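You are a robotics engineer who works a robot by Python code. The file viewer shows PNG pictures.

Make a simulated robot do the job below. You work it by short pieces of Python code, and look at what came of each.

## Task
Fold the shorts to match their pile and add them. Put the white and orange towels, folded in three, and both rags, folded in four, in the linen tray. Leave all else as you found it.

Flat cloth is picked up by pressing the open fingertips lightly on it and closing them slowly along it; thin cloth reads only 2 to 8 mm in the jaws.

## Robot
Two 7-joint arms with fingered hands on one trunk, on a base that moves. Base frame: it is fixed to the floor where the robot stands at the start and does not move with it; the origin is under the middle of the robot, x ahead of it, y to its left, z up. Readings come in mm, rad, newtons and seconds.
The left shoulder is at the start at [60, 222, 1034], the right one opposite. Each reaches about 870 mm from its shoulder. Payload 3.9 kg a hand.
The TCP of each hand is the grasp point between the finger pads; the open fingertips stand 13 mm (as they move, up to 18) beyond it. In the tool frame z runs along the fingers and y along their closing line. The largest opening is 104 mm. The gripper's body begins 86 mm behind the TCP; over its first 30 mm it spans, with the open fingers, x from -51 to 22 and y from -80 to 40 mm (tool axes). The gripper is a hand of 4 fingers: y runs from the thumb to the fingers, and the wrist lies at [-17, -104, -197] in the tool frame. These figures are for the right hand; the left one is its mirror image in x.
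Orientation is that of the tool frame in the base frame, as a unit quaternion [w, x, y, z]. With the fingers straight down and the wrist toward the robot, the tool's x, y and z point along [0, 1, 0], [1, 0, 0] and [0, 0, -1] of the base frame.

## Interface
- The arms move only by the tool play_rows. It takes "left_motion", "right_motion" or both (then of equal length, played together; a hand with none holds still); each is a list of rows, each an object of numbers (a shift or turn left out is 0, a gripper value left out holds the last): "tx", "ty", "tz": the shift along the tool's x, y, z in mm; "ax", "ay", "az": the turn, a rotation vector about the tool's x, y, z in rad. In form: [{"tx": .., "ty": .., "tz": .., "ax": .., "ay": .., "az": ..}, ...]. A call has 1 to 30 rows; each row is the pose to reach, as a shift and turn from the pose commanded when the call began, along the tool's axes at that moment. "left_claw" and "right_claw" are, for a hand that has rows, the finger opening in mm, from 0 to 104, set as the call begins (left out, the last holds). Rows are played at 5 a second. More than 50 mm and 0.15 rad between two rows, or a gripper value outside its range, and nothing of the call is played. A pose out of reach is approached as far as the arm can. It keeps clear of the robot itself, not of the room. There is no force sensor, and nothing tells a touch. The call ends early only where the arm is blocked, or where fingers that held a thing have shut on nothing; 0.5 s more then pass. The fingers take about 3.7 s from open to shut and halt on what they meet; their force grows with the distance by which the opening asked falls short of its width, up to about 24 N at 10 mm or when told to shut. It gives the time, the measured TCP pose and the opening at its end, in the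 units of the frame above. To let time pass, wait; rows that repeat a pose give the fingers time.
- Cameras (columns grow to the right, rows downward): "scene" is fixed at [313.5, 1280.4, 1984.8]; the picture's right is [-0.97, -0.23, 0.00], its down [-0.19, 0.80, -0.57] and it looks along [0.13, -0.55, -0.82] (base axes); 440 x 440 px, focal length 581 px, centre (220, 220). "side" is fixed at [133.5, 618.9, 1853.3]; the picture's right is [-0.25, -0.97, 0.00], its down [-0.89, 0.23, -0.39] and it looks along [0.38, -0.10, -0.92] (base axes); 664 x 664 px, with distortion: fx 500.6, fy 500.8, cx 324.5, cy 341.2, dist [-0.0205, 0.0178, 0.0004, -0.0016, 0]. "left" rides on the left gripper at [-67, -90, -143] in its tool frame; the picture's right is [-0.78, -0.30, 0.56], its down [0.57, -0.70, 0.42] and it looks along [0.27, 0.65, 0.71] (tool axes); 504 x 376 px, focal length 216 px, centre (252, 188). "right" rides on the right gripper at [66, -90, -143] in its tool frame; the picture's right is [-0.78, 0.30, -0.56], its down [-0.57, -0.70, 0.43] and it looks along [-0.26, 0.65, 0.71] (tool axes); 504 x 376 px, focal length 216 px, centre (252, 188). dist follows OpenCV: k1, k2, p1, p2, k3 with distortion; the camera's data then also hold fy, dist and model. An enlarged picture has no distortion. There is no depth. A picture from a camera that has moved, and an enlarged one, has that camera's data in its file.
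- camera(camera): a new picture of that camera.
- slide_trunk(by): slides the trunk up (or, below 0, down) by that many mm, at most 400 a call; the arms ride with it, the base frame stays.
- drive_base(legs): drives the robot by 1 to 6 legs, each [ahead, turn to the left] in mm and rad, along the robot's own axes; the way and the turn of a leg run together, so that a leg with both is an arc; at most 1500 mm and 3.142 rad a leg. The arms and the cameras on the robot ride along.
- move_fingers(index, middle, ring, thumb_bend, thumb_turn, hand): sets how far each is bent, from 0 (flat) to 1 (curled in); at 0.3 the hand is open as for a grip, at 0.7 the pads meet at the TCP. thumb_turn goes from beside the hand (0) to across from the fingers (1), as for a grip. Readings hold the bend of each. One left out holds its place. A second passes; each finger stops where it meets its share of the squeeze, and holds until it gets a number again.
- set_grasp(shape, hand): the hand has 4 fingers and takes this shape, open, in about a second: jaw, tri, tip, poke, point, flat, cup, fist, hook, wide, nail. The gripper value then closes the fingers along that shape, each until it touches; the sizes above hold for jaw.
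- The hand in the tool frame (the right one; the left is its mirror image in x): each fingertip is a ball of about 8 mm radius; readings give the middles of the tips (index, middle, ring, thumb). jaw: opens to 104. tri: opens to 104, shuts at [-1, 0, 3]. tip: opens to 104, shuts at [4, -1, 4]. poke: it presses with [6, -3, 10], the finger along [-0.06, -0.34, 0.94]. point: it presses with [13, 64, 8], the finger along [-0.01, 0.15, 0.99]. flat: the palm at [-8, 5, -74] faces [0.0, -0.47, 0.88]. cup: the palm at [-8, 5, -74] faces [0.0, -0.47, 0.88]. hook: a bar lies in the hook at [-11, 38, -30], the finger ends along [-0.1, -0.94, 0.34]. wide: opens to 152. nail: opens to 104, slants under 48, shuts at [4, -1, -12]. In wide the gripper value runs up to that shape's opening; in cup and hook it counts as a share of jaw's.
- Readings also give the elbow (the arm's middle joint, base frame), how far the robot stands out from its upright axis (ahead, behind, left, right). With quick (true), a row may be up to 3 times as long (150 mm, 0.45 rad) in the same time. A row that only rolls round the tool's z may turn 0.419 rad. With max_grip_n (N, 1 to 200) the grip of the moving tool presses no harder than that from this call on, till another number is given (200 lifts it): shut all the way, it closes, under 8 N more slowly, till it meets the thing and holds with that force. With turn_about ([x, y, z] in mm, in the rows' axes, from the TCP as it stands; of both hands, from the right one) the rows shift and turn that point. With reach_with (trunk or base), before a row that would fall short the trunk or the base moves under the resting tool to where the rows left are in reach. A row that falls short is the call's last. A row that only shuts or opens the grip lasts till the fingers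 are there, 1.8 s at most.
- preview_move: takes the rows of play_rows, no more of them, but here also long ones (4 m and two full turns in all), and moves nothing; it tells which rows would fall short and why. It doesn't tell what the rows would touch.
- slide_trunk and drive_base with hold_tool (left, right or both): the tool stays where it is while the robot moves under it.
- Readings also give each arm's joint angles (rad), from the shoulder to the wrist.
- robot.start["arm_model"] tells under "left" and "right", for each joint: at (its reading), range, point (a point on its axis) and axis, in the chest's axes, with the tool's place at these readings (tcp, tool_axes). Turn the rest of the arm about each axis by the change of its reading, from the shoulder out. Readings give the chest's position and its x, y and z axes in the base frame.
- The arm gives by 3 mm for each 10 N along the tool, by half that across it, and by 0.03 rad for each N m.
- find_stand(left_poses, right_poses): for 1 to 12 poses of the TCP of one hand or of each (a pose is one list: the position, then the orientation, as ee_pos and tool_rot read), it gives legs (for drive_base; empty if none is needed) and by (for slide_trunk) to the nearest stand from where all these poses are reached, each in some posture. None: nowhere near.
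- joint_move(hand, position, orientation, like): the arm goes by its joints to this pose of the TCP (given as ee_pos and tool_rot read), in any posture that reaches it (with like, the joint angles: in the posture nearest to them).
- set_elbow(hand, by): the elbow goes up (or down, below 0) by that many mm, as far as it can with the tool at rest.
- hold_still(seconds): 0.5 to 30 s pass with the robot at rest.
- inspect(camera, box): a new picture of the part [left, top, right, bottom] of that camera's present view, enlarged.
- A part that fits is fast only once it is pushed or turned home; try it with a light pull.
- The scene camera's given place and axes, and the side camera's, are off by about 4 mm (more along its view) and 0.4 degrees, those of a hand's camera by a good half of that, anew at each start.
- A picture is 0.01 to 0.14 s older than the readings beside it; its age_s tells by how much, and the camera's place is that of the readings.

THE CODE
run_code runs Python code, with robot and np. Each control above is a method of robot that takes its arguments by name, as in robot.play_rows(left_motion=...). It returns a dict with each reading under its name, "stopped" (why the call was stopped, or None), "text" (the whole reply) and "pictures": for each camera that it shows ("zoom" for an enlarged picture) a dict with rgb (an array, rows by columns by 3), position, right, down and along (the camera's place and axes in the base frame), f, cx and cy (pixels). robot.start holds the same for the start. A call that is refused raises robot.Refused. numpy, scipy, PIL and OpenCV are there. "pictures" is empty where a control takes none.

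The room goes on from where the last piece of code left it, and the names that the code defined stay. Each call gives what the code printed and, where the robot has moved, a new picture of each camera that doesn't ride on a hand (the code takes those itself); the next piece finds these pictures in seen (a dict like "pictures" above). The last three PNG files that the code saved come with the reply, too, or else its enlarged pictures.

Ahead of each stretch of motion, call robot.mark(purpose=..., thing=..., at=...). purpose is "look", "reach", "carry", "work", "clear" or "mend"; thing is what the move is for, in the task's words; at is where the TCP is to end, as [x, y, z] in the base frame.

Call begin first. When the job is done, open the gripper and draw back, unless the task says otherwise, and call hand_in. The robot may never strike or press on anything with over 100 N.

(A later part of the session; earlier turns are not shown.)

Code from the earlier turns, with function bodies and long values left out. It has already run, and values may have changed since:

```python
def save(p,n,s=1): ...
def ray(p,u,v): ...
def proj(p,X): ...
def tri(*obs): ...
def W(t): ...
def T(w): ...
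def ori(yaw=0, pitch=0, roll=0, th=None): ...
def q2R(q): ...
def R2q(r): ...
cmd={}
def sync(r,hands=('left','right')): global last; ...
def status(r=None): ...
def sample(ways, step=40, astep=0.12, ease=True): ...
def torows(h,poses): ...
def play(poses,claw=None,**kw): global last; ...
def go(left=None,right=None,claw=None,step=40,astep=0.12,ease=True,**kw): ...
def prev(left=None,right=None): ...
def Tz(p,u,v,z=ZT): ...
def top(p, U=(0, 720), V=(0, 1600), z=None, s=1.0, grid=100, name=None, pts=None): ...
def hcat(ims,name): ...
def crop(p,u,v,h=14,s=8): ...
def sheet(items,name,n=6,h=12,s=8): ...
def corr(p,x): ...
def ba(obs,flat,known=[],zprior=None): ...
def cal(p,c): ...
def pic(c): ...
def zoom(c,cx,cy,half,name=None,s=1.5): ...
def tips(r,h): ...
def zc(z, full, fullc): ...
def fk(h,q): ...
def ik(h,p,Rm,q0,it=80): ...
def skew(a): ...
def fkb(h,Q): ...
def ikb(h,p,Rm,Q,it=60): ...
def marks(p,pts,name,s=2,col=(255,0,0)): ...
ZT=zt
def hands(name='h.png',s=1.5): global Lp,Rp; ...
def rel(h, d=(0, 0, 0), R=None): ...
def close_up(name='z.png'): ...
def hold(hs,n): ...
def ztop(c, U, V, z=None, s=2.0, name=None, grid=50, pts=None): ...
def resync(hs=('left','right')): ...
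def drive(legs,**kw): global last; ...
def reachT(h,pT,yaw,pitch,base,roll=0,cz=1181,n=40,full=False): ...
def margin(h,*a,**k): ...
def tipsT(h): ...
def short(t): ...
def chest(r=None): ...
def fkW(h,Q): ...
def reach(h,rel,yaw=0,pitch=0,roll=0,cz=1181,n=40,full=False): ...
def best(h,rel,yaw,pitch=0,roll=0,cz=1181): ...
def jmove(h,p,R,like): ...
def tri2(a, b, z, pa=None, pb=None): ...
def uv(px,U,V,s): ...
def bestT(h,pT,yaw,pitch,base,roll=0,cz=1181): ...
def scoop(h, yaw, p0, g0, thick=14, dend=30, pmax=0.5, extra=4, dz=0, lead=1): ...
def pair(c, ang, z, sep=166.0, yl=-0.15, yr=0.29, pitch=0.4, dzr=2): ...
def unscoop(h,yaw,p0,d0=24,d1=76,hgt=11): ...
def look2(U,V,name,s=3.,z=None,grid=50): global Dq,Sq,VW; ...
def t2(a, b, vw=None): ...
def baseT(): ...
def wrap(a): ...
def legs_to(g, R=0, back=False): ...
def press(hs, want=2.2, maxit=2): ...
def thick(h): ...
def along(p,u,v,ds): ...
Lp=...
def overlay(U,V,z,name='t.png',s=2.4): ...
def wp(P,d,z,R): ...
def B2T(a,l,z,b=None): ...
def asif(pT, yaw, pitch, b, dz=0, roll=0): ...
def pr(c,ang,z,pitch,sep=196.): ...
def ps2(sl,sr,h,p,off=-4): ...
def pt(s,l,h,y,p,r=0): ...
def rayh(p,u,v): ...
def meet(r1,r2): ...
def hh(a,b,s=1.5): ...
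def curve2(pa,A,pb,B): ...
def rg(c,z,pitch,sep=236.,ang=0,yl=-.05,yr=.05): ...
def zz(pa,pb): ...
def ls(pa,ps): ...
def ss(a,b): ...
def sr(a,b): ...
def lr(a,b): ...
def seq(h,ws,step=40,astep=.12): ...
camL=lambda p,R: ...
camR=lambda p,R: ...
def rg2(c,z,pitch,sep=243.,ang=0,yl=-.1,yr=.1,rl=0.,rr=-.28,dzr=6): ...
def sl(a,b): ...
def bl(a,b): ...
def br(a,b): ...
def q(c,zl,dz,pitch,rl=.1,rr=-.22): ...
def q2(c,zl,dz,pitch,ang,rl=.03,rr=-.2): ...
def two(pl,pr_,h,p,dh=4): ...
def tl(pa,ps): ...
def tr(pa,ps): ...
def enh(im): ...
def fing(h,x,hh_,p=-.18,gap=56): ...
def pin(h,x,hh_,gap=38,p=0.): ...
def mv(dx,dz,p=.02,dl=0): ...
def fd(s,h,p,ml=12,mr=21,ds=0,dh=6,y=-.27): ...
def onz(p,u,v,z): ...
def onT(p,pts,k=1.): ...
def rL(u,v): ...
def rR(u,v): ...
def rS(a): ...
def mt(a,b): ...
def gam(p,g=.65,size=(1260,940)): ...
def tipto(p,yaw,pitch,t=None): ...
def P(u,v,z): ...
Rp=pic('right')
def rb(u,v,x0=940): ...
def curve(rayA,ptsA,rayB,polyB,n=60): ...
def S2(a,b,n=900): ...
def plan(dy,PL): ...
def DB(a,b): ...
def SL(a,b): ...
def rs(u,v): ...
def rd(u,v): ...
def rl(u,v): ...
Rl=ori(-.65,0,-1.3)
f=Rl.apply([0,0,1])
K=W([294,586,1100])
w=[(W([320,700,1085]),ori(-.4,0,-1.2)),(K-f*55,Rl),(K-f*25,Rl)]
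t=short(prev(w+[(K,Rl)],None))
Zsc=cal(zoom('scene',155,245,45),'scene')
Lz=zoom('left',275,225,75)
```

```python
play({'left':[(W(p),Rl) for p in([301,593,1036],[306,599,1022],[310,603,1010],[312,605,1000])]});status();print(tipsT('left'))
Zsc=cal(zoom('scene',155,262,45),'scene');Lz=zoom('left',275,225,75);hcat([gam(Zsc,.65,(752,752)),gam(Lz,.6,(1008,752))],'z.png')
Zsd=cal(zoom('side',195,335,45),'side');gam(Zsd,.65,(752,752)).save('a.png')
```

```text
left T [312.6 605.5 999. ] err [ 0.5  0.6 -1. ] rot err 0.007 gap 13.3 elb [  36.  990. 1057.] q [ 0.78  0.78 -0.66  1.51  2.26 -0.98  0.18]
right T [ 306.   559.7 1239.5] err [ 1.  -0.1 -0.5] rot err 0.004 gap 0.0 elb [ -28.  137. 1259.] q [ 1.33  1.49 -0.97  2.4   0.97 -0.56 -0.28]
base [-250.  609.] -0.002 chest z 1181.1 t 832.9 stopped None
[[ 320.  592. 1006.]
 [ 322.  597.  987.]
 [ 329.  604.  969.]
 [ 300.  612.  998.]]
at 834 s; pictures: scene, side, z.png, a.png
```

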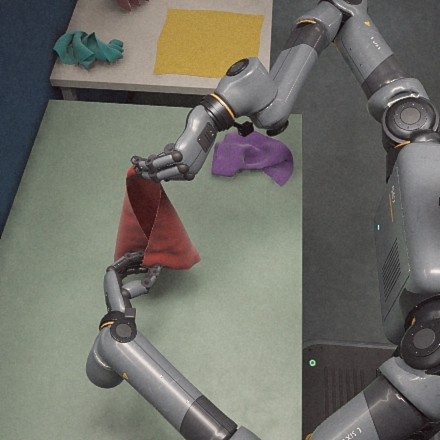

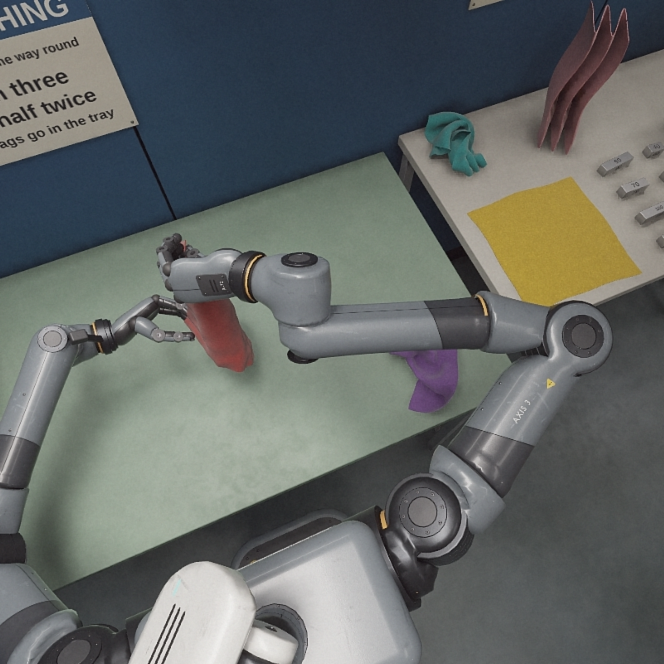

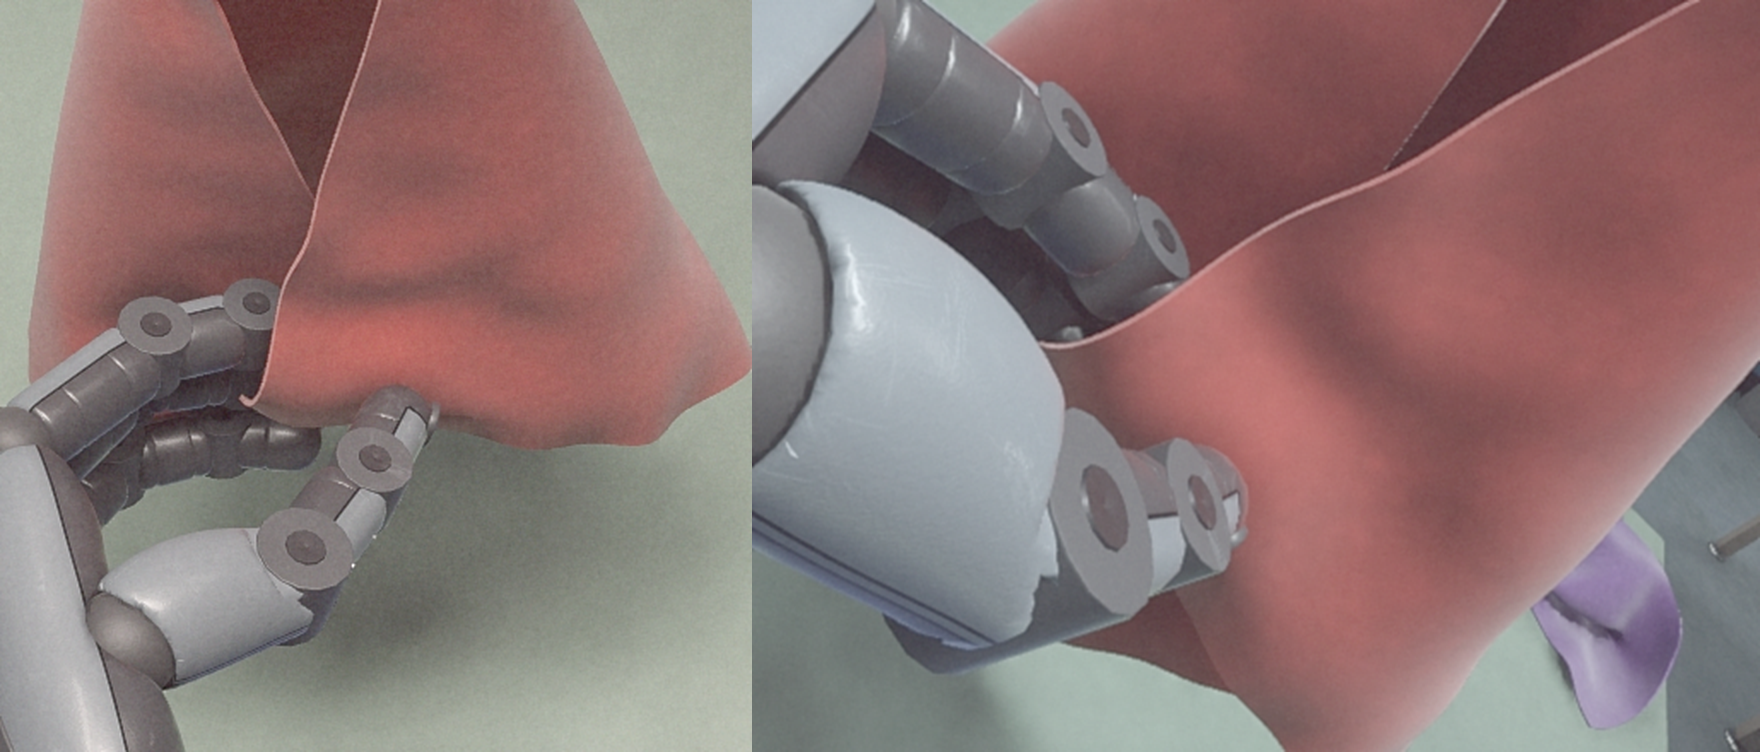

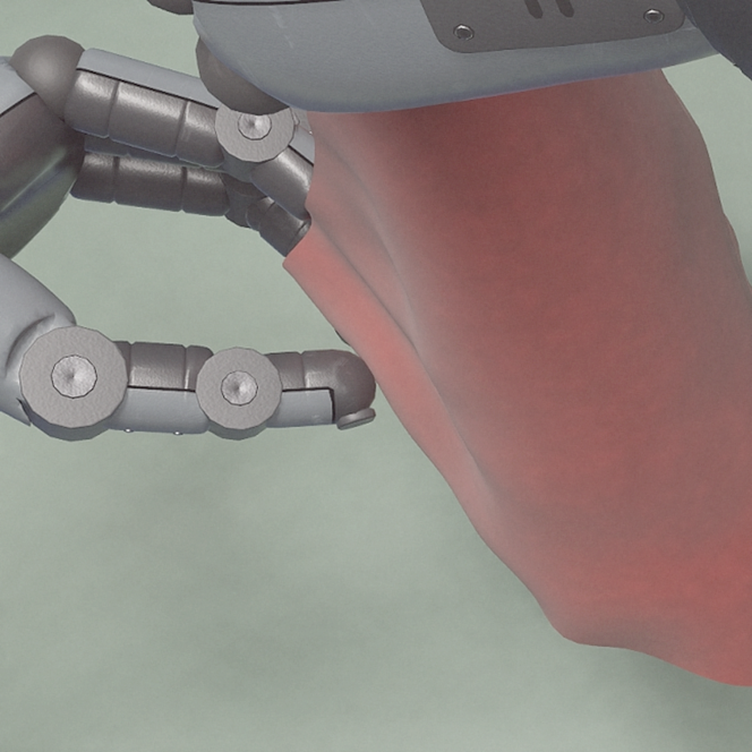

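```python
play({'left':[(W([311,602,1010]),Rl),(W([310,601,1020]),Rl)]})
play(hold(['left'],4),claw=dict(left=0));status();print(tipsT('left'),thick('left'))
Zsc=cal(zoom('scene',150,255,30),'scene');Lz=zoom('left',265,240,50);hcat([gam(Zsc,.65,(752,752)),gam(Lz,.6,(1008,752))],'z.png')
```

```text
left T [ 310.5  601.8 1018.8] err [ 0.4  0.9 -1.2] rot err 0.009 gap 0.0 elb [  38.  994. 1064.] q [ 0.8   0.8  -0.66  1.55  2.26 -0.97  0.22]
right T [ 305.8  559.6 1239.5] err [ 0.8 -0.2 -0.5] rot err 0.004 gap 0.0 elb [ -28.  137. 1259.] q [ 1.33  1.49 -0.97  2.4   0.97 -0.56 -0.28]
base [-250.  609.] -0.002 chest z 1181.1 t 837.5 stopped None
[[ 311.  593. 1024.]
 [ 311.  599. 1007.]
 [ 316.  608.  991.]
 [ 303.  602. 1017.]] [ 0.1 -1.2]
at 839 s; pictures: scene, side, z.png
```

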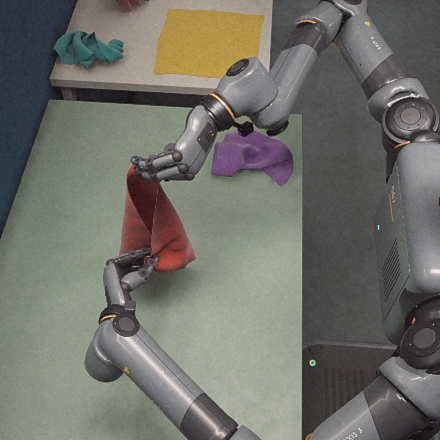

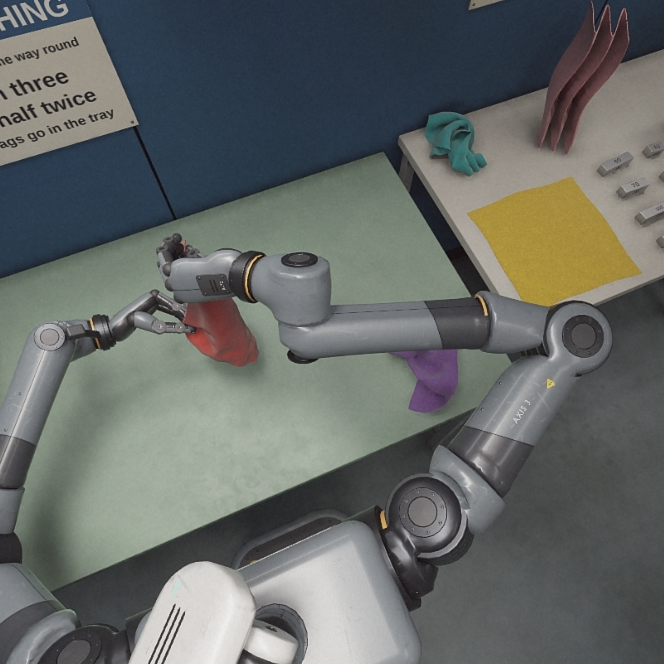

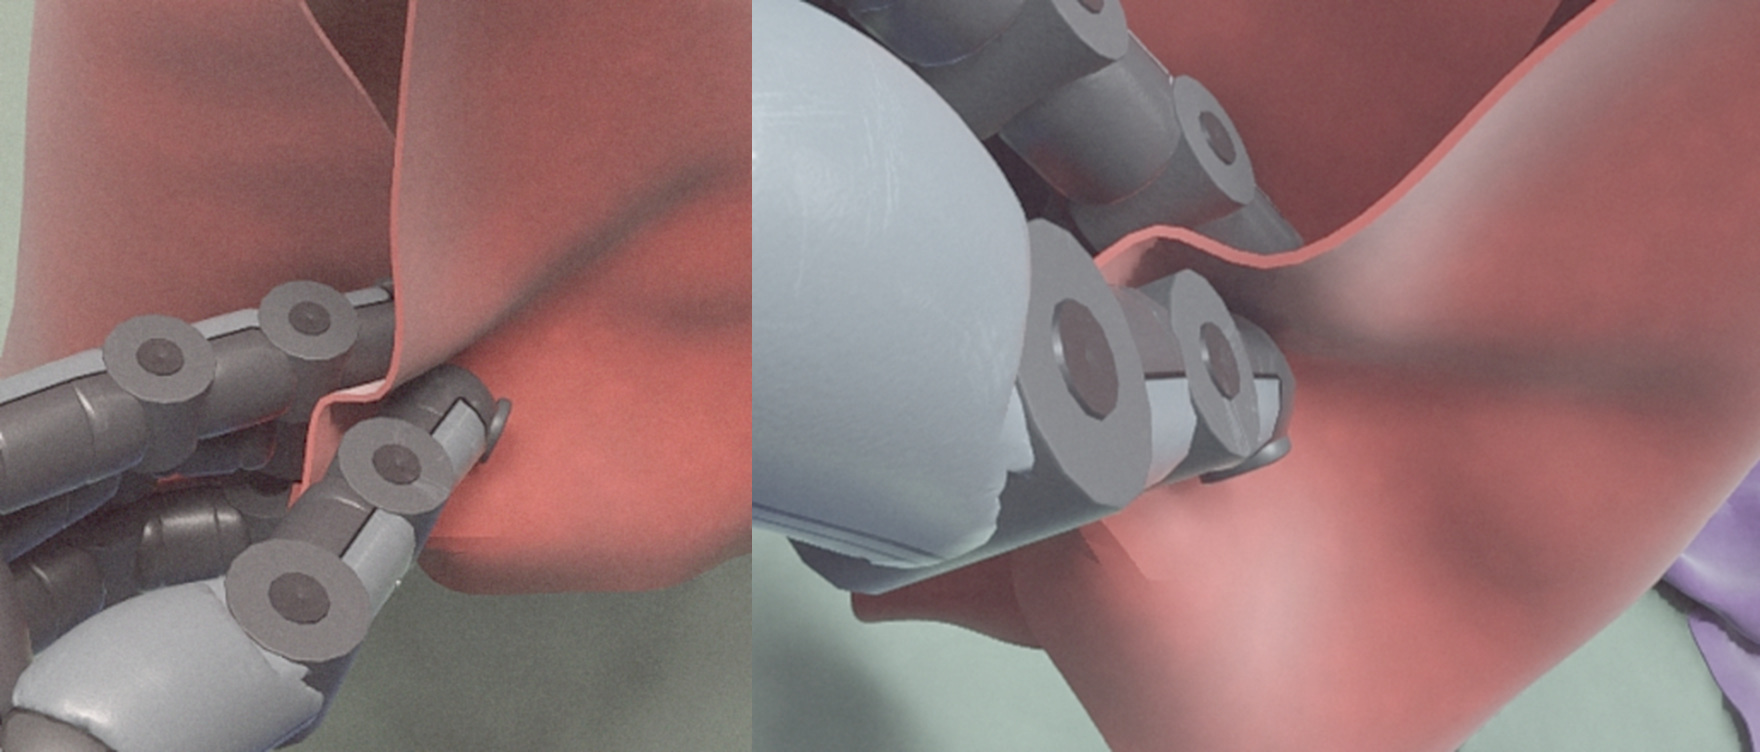

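```python
wl=[];wr=[]
for k_ in(.25,.5,.75,1):
    pr=np.array([305,560,1240])*(1-k_)+np.array([290,490,1176])*k_;a=.19+(1.545-.19)*k_
    pl=pr+222*np.array([0,np.sin(a),-np.cos(a)])
    wr.append((W(pr),ori(1.65+(.1-1.65)*k_,.05+.15*k_,-1.15*(1-k_))));wl.append((W(pl),ori(-.65+.55*k_,.2*k_,-1.3+1.1*k_)))
S=sample(dict(left=wl,right=wr),34,.13,True);print([int(np.linalg.norm(camL(*a)-camR(*b))) for a,b in zip(S['left'],S['right'])])
t=short(prev(S['left'],S['right']));print(t)
if t.startswith('every'):
    play(S);status();print(thick('left'),thick('right'));hands('h.png')
    Zsc=cal(zoom('scene',160,240,90),'scene');Zsd=cal(zoom('side',195,320,90),'side');hcat([gam(Zsc,.7,(900,900)),gam(Zsd,.7,(900,900))],'z.png')
```

```text
[347, 341, 334, 325, 312, 297, 282, 268, 248, 230, 213, 195, 176, 159, 147, 142]
every row is in reach
left T [ 289.8  712.7 1169.4] err [-0.3  0.8 -0.9] rot err 0.006 gap 0.0 elb [ -17. 1074. 1240.] q [ 1.24  1.42 -0.82  2.36  1.17 -1.21  1.3 ]
right T [ 291.1  490.1 1175. ] err [ 1.1  0.3 -1. ] rot err 0.002 gap 0.0 elb [1.000e+00 1.540e+02 1.255e+03] q [ 1.38  1.37 -0.93  2.34  1.13 -1.39  1.25]
base [-250.  609.] -0.002 chest z 1180.4 t 842.6 stopped None
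[ 1.4 -1.6] [-1.2 -0.2]
at 843 s; pictures: scene, side, h.png, z.png
```

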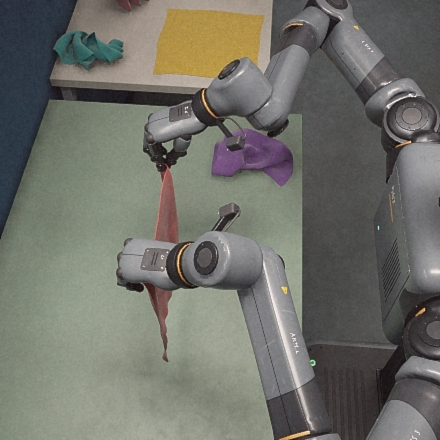

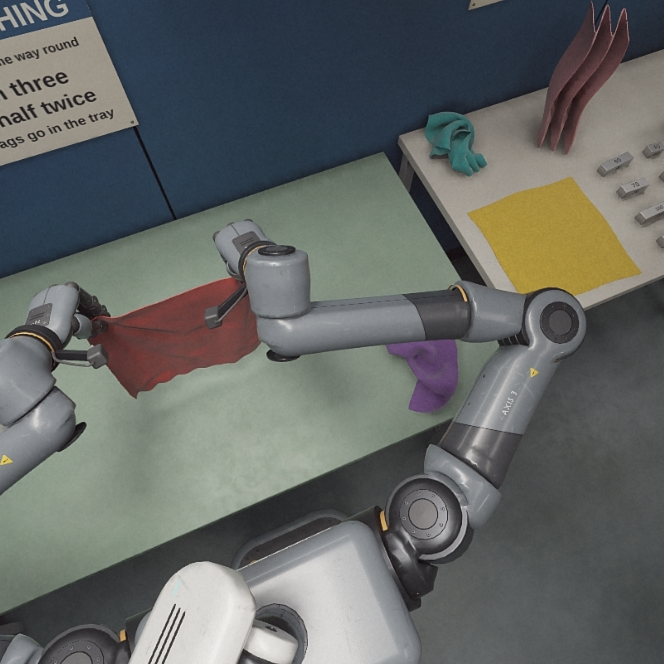

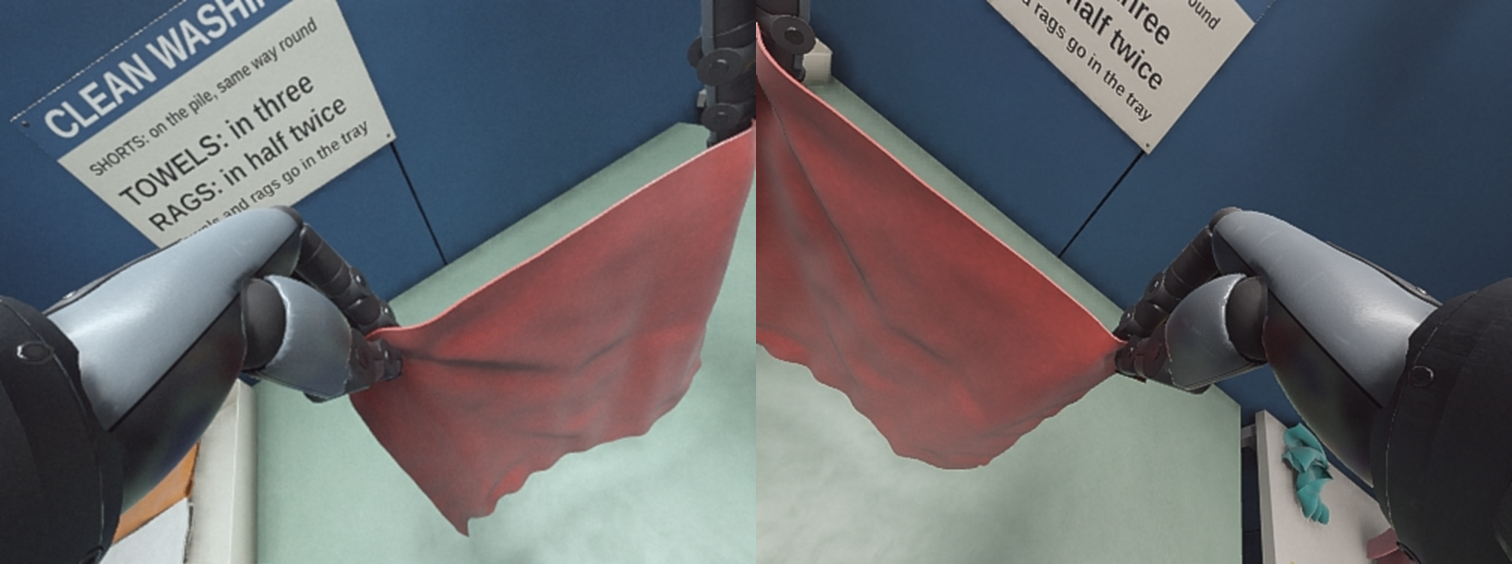

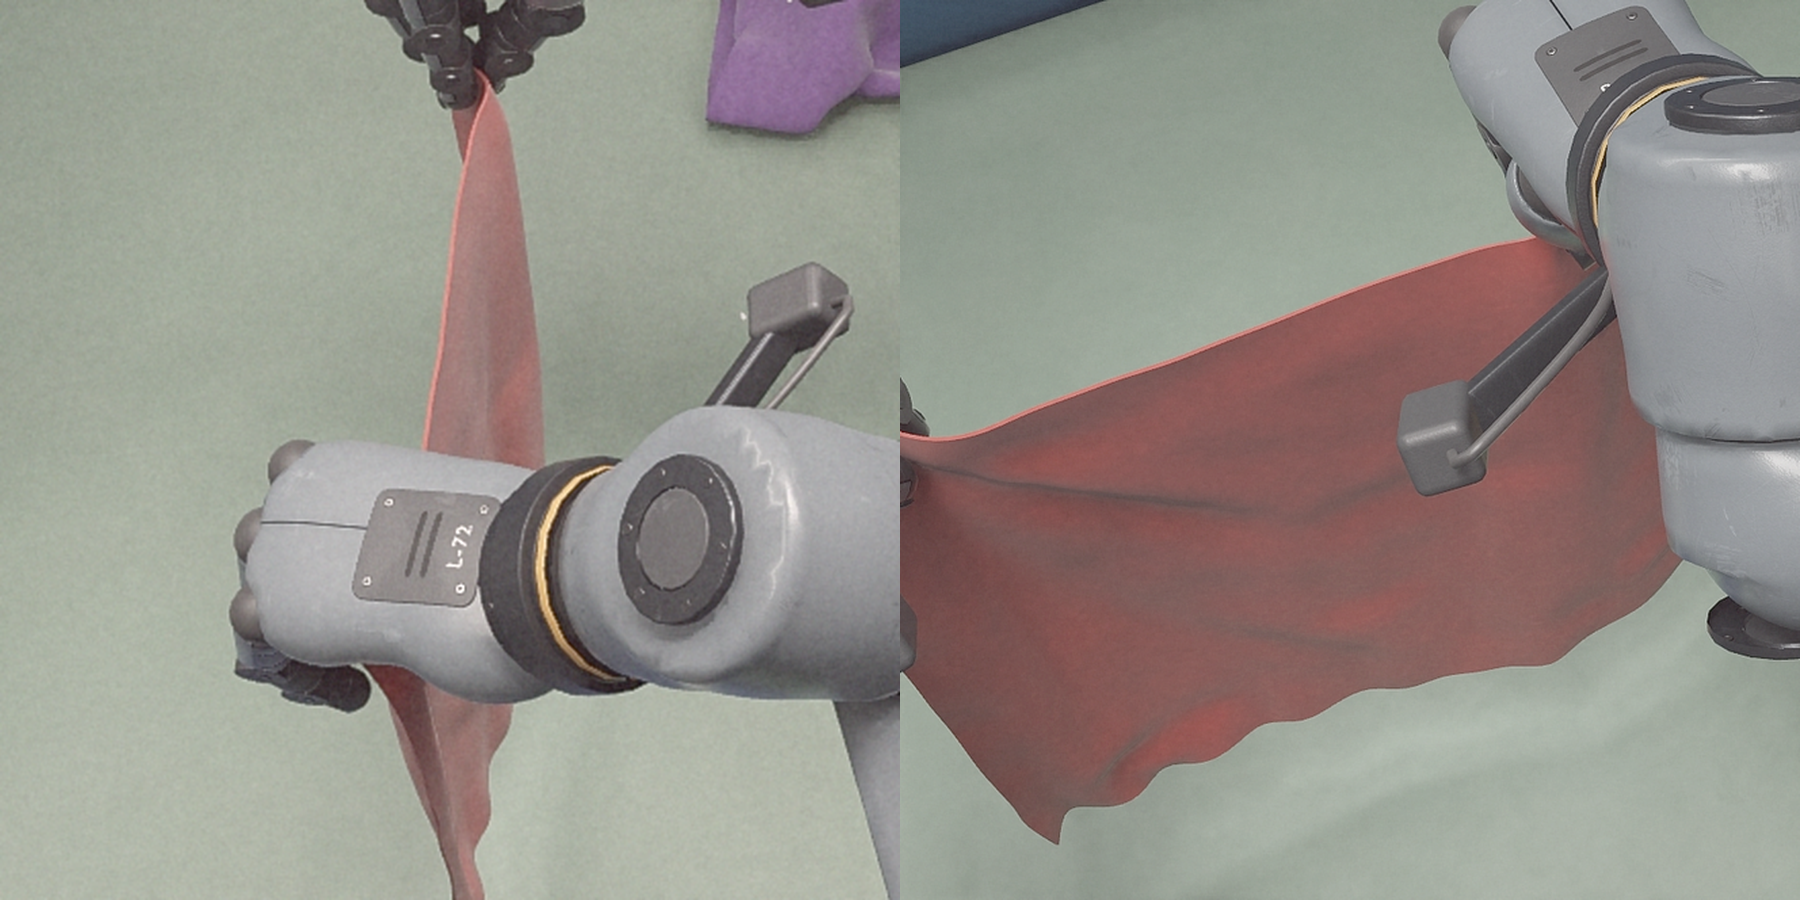

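```python
Zsc=cal(zoom('scene',160,325,45),'scene');Zsd=cal(zoom('side',125,365,45),'side');hcat([gam(Zsc,.7,(900,900)),gam(Zsd,.7,(900,900))],'z.png')
Lz=zoom('left',440,200,100);Zbc=zoom('right',210,270,55);hcat([gam(Lz,.65,(1000,746)),gam(Zbc,.65,(1000,746))],'a.png')
```

```text
at 843 s; pictures: z.png, a.png
```

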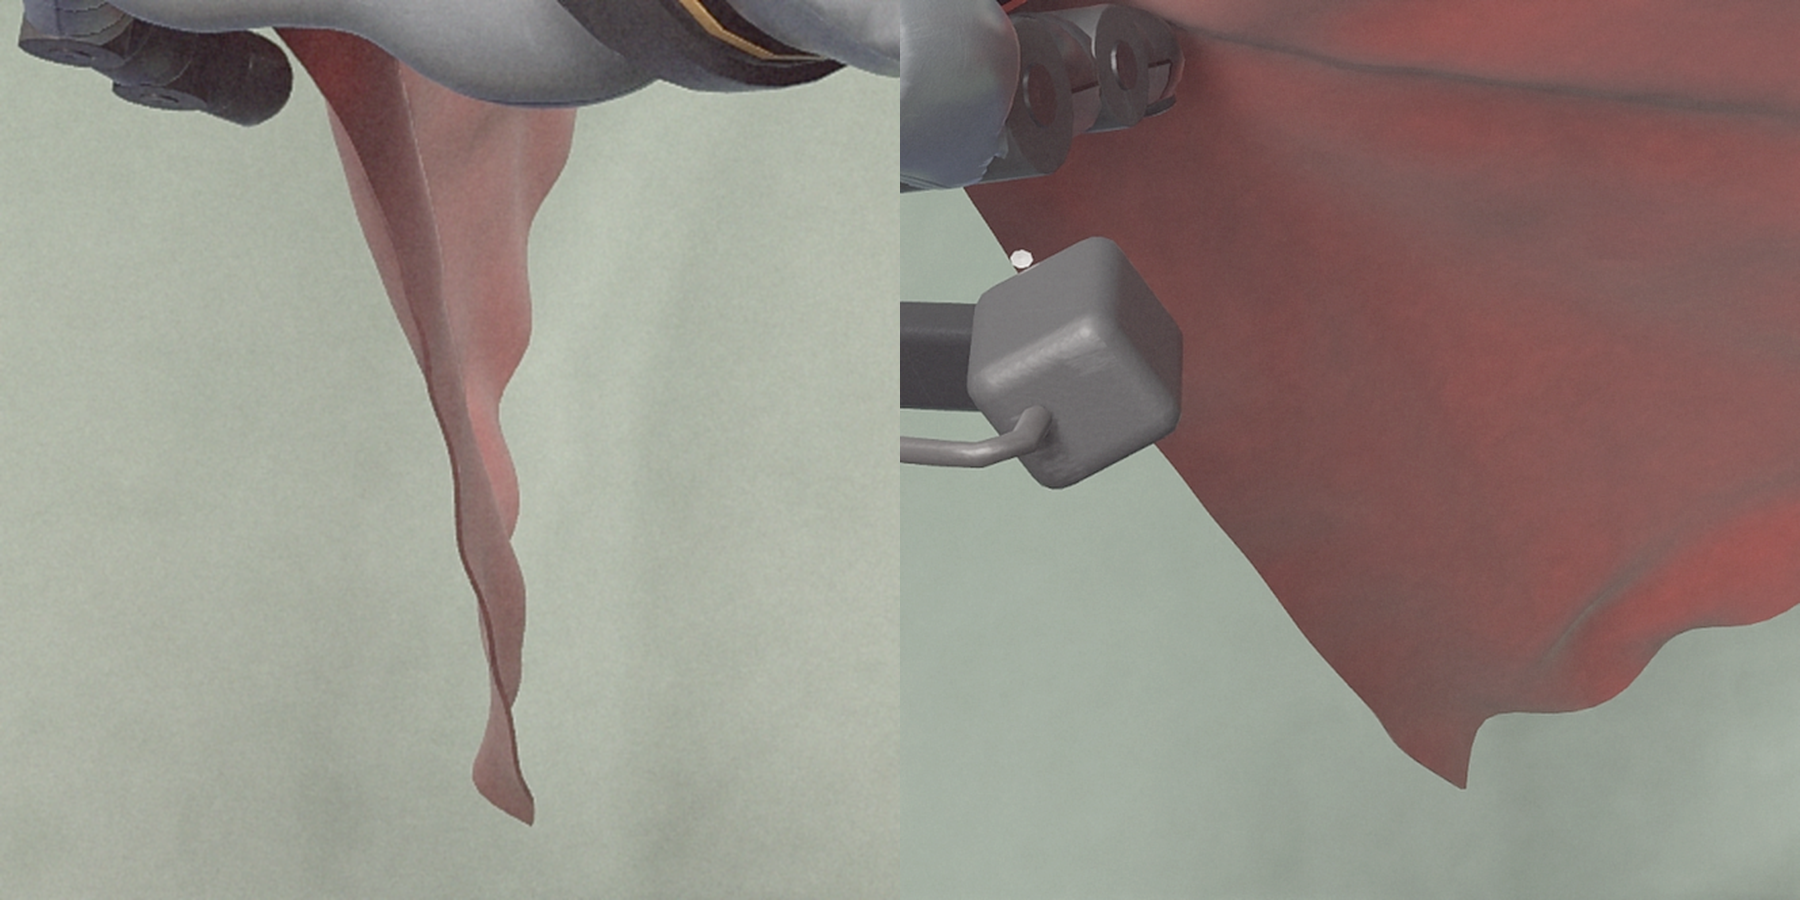

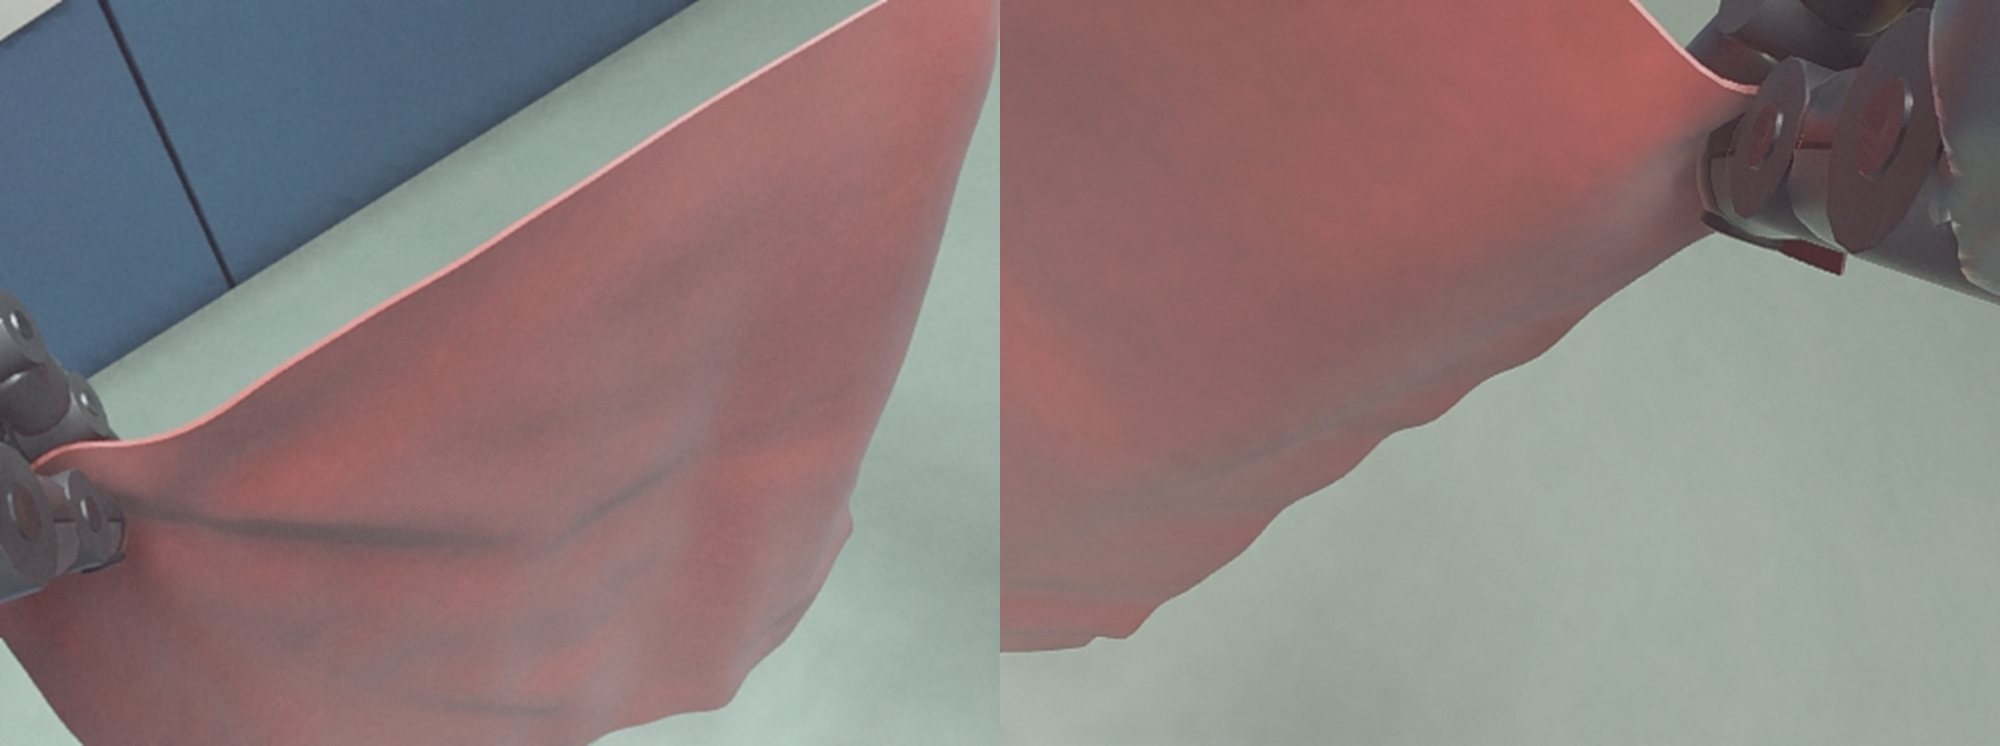

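```python
print('BL',S2((533,825),(1466,789)))
Zsc=cal(zoom('scene',160,240,90),'scene');Zsd=cal(zoom('side',195,320,90),'side')
def rs(u,v): return rayh(Zsc,u*440/900,v*440/900)
def rd(u,v): return rayh(Zsd,(u-900)*664/900,v*664/900)
print('top');curve(rs,[(485,90),(465,150),(452,220),(443,300),(435,380),(426,445)],rd,[(900,435),(940,438),(990,424),(1060,397),(1200,352),(1330,300),(1450,258),(1535,238),(1600,240)])
def rR(u,v): return rayh(Rp,(u-756)/1.5,v/1.5)
def rL(u,v): return rayh(Lp,u/1.5,v/1.5)
print('bottom');curve(rd,[(1130,800),(1260,724),(1370,689),(1550,663),(1630,610),(1675,565)],rR,[(756,342),(790,363),(830,380),(850,400),(890,440),(915,460),(960,469),(990,462),(1040,420),(1115,372)])
```

```text
BL (array([265., 758., 895.]), np.float64(0.0))
top
(485, 90) [ 283.  490. 1164.] 0.0
(465, 150) [ 284.  528. 1176.] 0.2
(452, 220) [ 285.  559. 1176.] 0.2
(443, 300) [ 283.  595. 1178.] 0.1
(435, 380) [ 280.  631. 1182.] 0.0
(426, 445) [ 278.  658. 1186.] 0.2
bottom
(1130, 800) [306. 743. 817.] 0.3
(1260, 724) [291. 672. 878.] 0.2
(1370, 689) [287. 625. 880.] 0.0
(1550, 663) [284. 553. 845.] 0.5
(1630, 610) [286. 513. 862.] 0.5
(1675, 565) [297. 489. 864.] 0.5
at 843 s; pictures: 1592_zoom.png, 1593_zoom.png
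```

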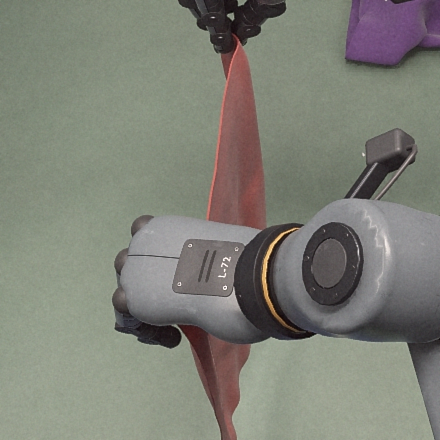

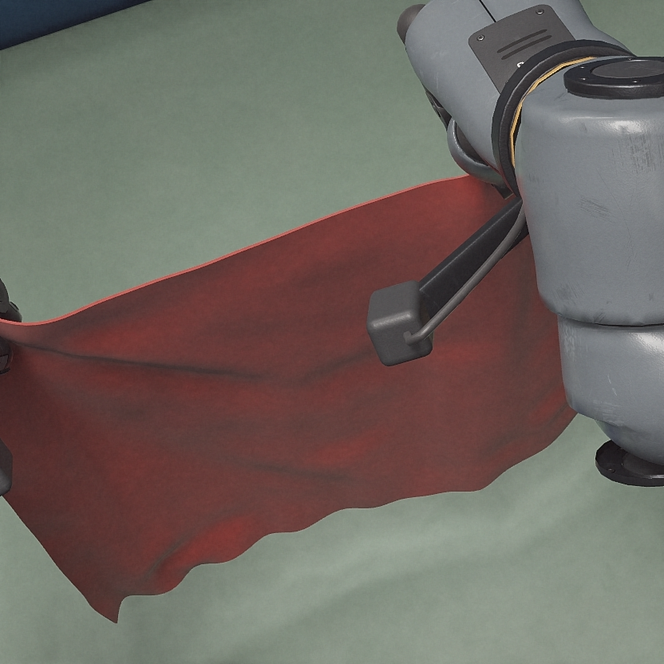

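```python
def pr(u,v,z,p,sep=224.,ang=0,rl=-.15,rr=0.,dzr=17): return rg2((u,v),z,p,sep,ang,-.08,.08,rl,rr,dzr)
ws=[pr(215,572,1140,.12),pr(195,568,1110,.05),pr(215,580,1090,0),pr(250,600,1072,-.05),pr(290,618,1050,-.08),pr(330,625,1020,-.08),pr(360,625,990,-.05)]
L_=[w[0] for w in ws];R_=[w[1] for w in ws]
S=sample(dict(left=L_,right=R_),24,.1,True);t=short(prev(S['left'],S['right']));print(t,len(S['left']))
if t.startswith('every'):
    robot.mark(purpose='mend',thing='red rag',at=[float(x) for x in L_[-1][0]])
    play(S);status();hands('h.png');look2((150,480),(420,800),'a.png',s=2.3,z=826)
```

```text
left hand would fall short: row 6 (row 6: joint 4, 6 at its end (1 is at the shoulder); short by 20.0 mm and 0.035 rad; another posture of the arm reaches the last pose; with reach_with the robot looks for a place from which the r | right hand would fall short: row 5, 6 (row 5: joint 4, 6 at its end (1 is at the shoulder); short by 20.0 mm and 0.035 rad; another posture of the arm reaches the last pose; with reach_with the robot looks for a place from which t 16
at 843 s; pictures: scene, side
```

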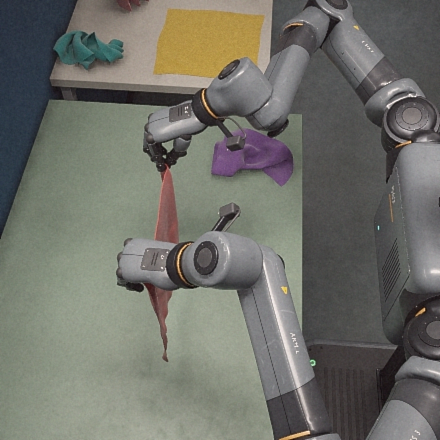

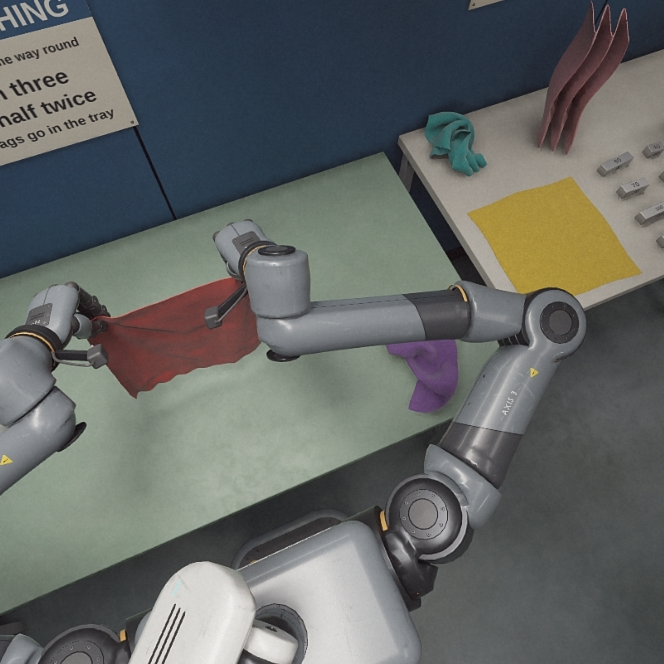

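```python
ws=[pr(258,580,1140,.12),pr(245,568,1110,.05),pr(265,580,1090,0),pr(300,600,1072,-.05),pr(340,615,1050,-.08),pr(378,620,1020,-.08),pr(408,620,990,-.05)]
L_=[w[0] for w in ws];R_=[w[1] for w in ws]
S=sample(dict(left=L_,right=R_),24,.1,True);t=short(prev(S['left'],S['right']));print(t,len(S['left']))
if t.startswith('every'):
    robot.mark(purpose='mend',thing='red rag',at=[float(x) for x in L_[-1][0]])
    play(S);status();hands('h.png');look2((200,500),(420,820),'a.png',s=2.3,z=826)
```

```text
every row is in reach 14
left T [408.2 732.9 989.2] err [ 0.   0.9 -0.8] rot err 0.004 gap 0.0 elb [  54. 1020. 1168.] q [ 1.15  1.04 -1.1   1.8   1.06 -1.09  1.05]
right T [ 408.2  508.8 1005.5] err [ 0.1  0.8 -1.5] rot err 0.007 gap 0.0 elb [  80.  224. 1186.] q [ 1.29  0.96 -1.19  1.78  1.01 -1.24  1.08]
base [-250.  609.] -0.002 chest z 1181.2 t 846.7 stopped None
at 847 s; pictures: scene, side, h.png, a.png
```

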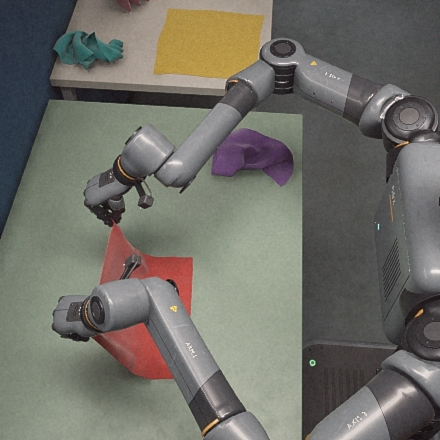

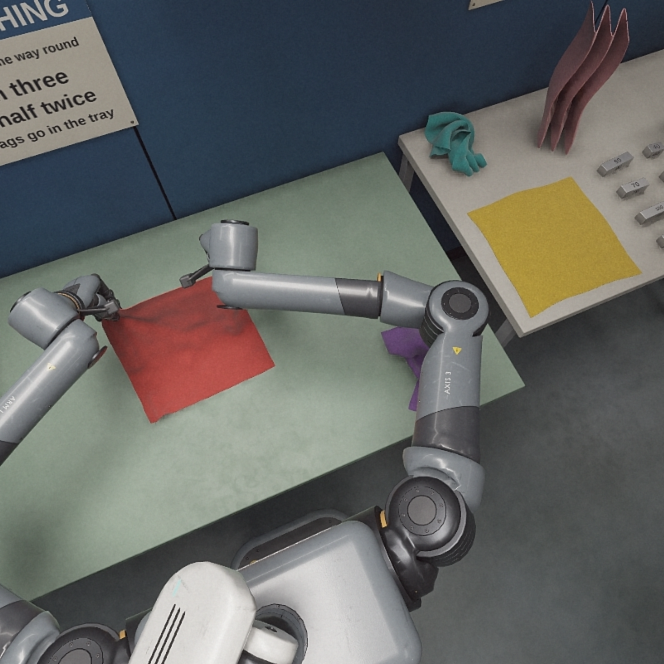

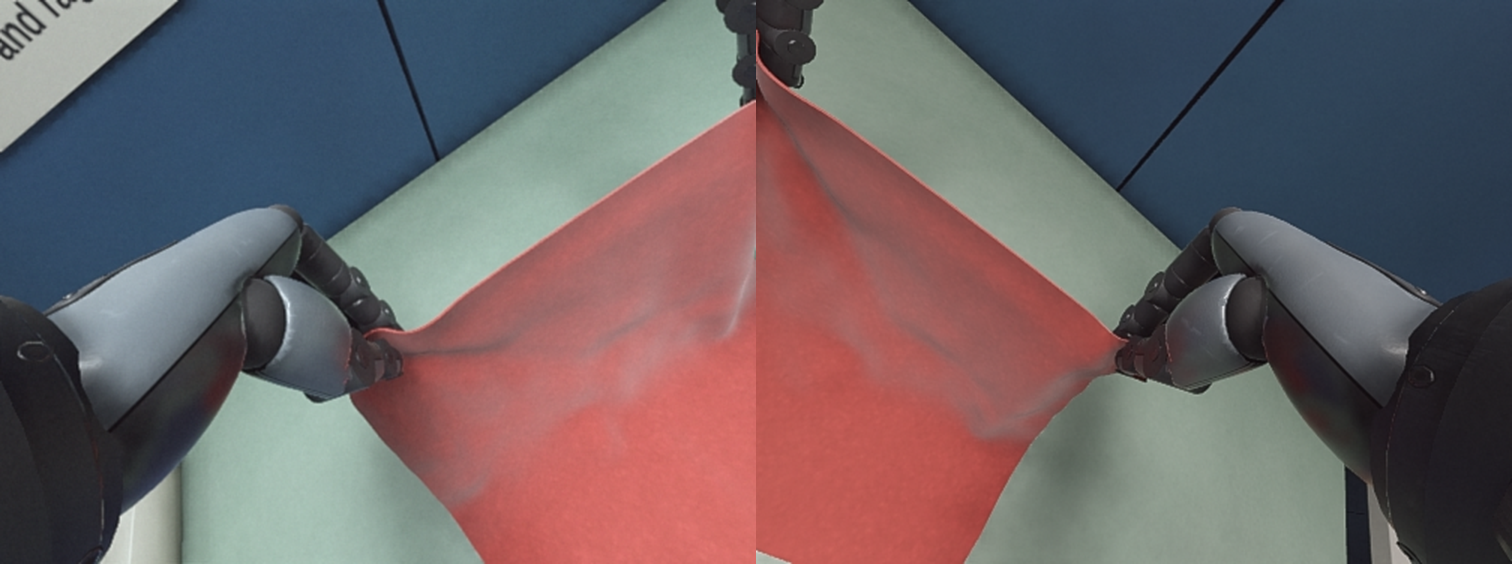

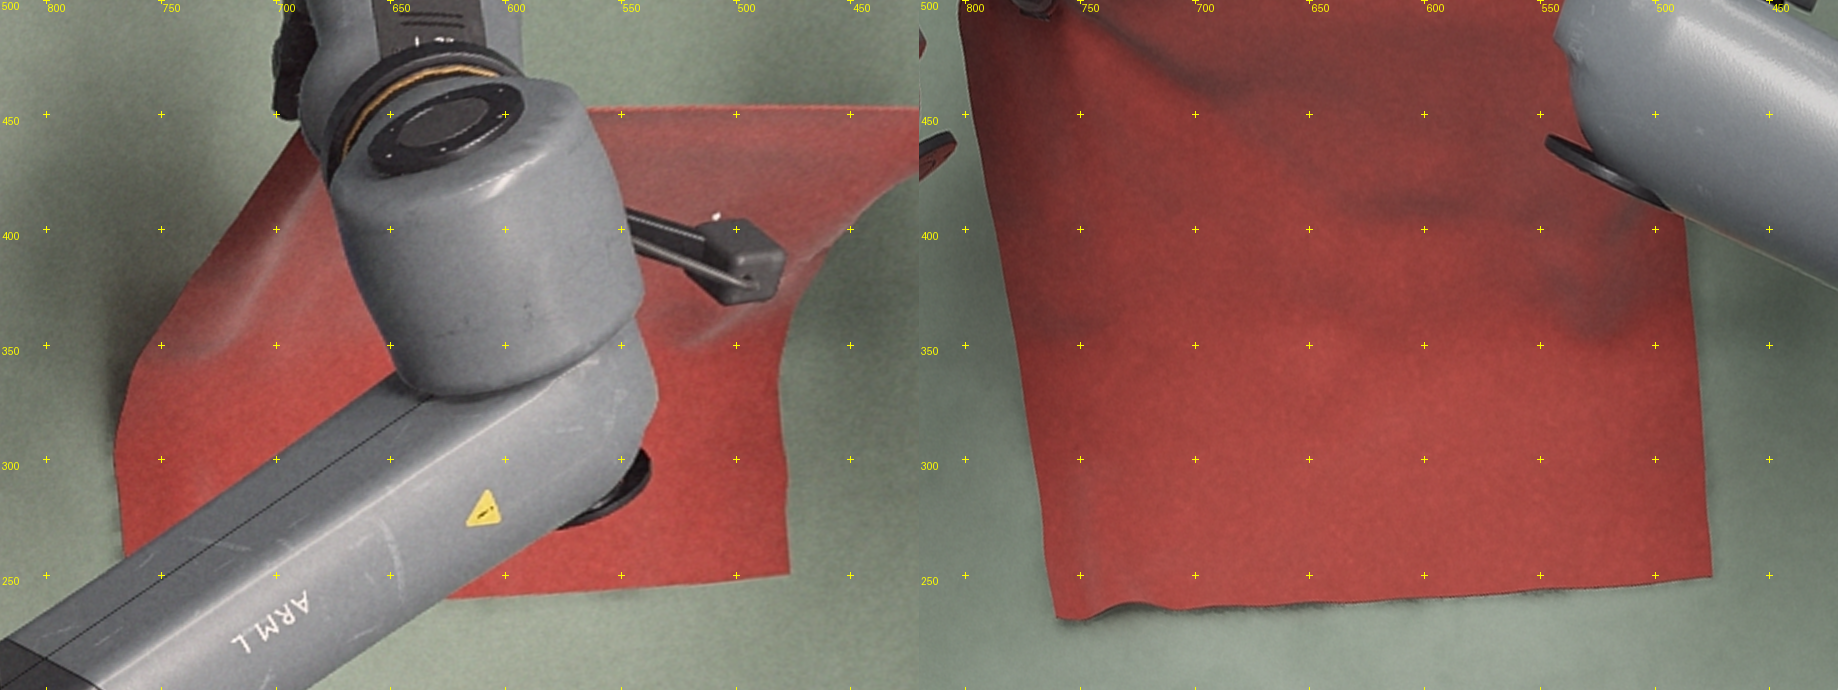

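```python
NL=np.array([231.,760]);NR=np.array([250.,476]);an=.067;dr=np.array([np.cos(an),np.sin(an)]);nr=np.array([-np.sin(an),np.cos(an)])
def fd2(s,h,p,ds,dh,ml=32,mr=28.5,rl=-.15,rr=0.):
    return (W([*(NL+dr*s-nr*ml),ZT+h]),ori(an-.08,p,rl)),(W([*(NR+dr*(s+ds)+nr*mr),ZT+h+dh]),ori(an+.08,p,rr))
ws=[fd2(182,140,-.02,-6,17),fd2(176,116,.05,-3,17),fd2(150,100,.15,-6,15),fd2(115,80,.25,-10,11),fd2(70,52,.35,-13,8),fd2(38,36,.4,-14,5)]
print([round(np.linalg.norm(a[0]-b[0])) for a,b in ws])
L_=[w[0] for w in ws];R_=[w[1] for w in ws]
S=sample(dict(left=L_,right=R_),22,.1,True);t=short(prev(S['left'],S['right']));print(t,len(S['left']))
if t.startswith('every'):
    play(S);status();hands('h.png');look2((200,450),(420,820),'a.png',s=2.3,z=832)
```

```text
[225, 225, 225, 225, 225, 225]
every row is in reach 12
left T [270.9 731.4 857.5] err [-0.3  0.8 -0.8] rot err 0.006 gap 0.0 elb [ -64. 1074. 1067.] q [ 0.48  1.15 -1.22  2.19 -0.31 -0.97  1.78]
right T [272.4 506.2 862.8] err [ 0.3  0.2 -0.5] rot err 0.007 gap 0.0 elb [ -27.  153. 1081.] q [ 0.66  1.12 -1.37  2.2  -0.26 -1.06  1.68]
base [-250.  609.] -0.002 chest z 1180.7 t 849.8 stopped None
at 850 s; pictures: scene, side, h.png, a.png
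```

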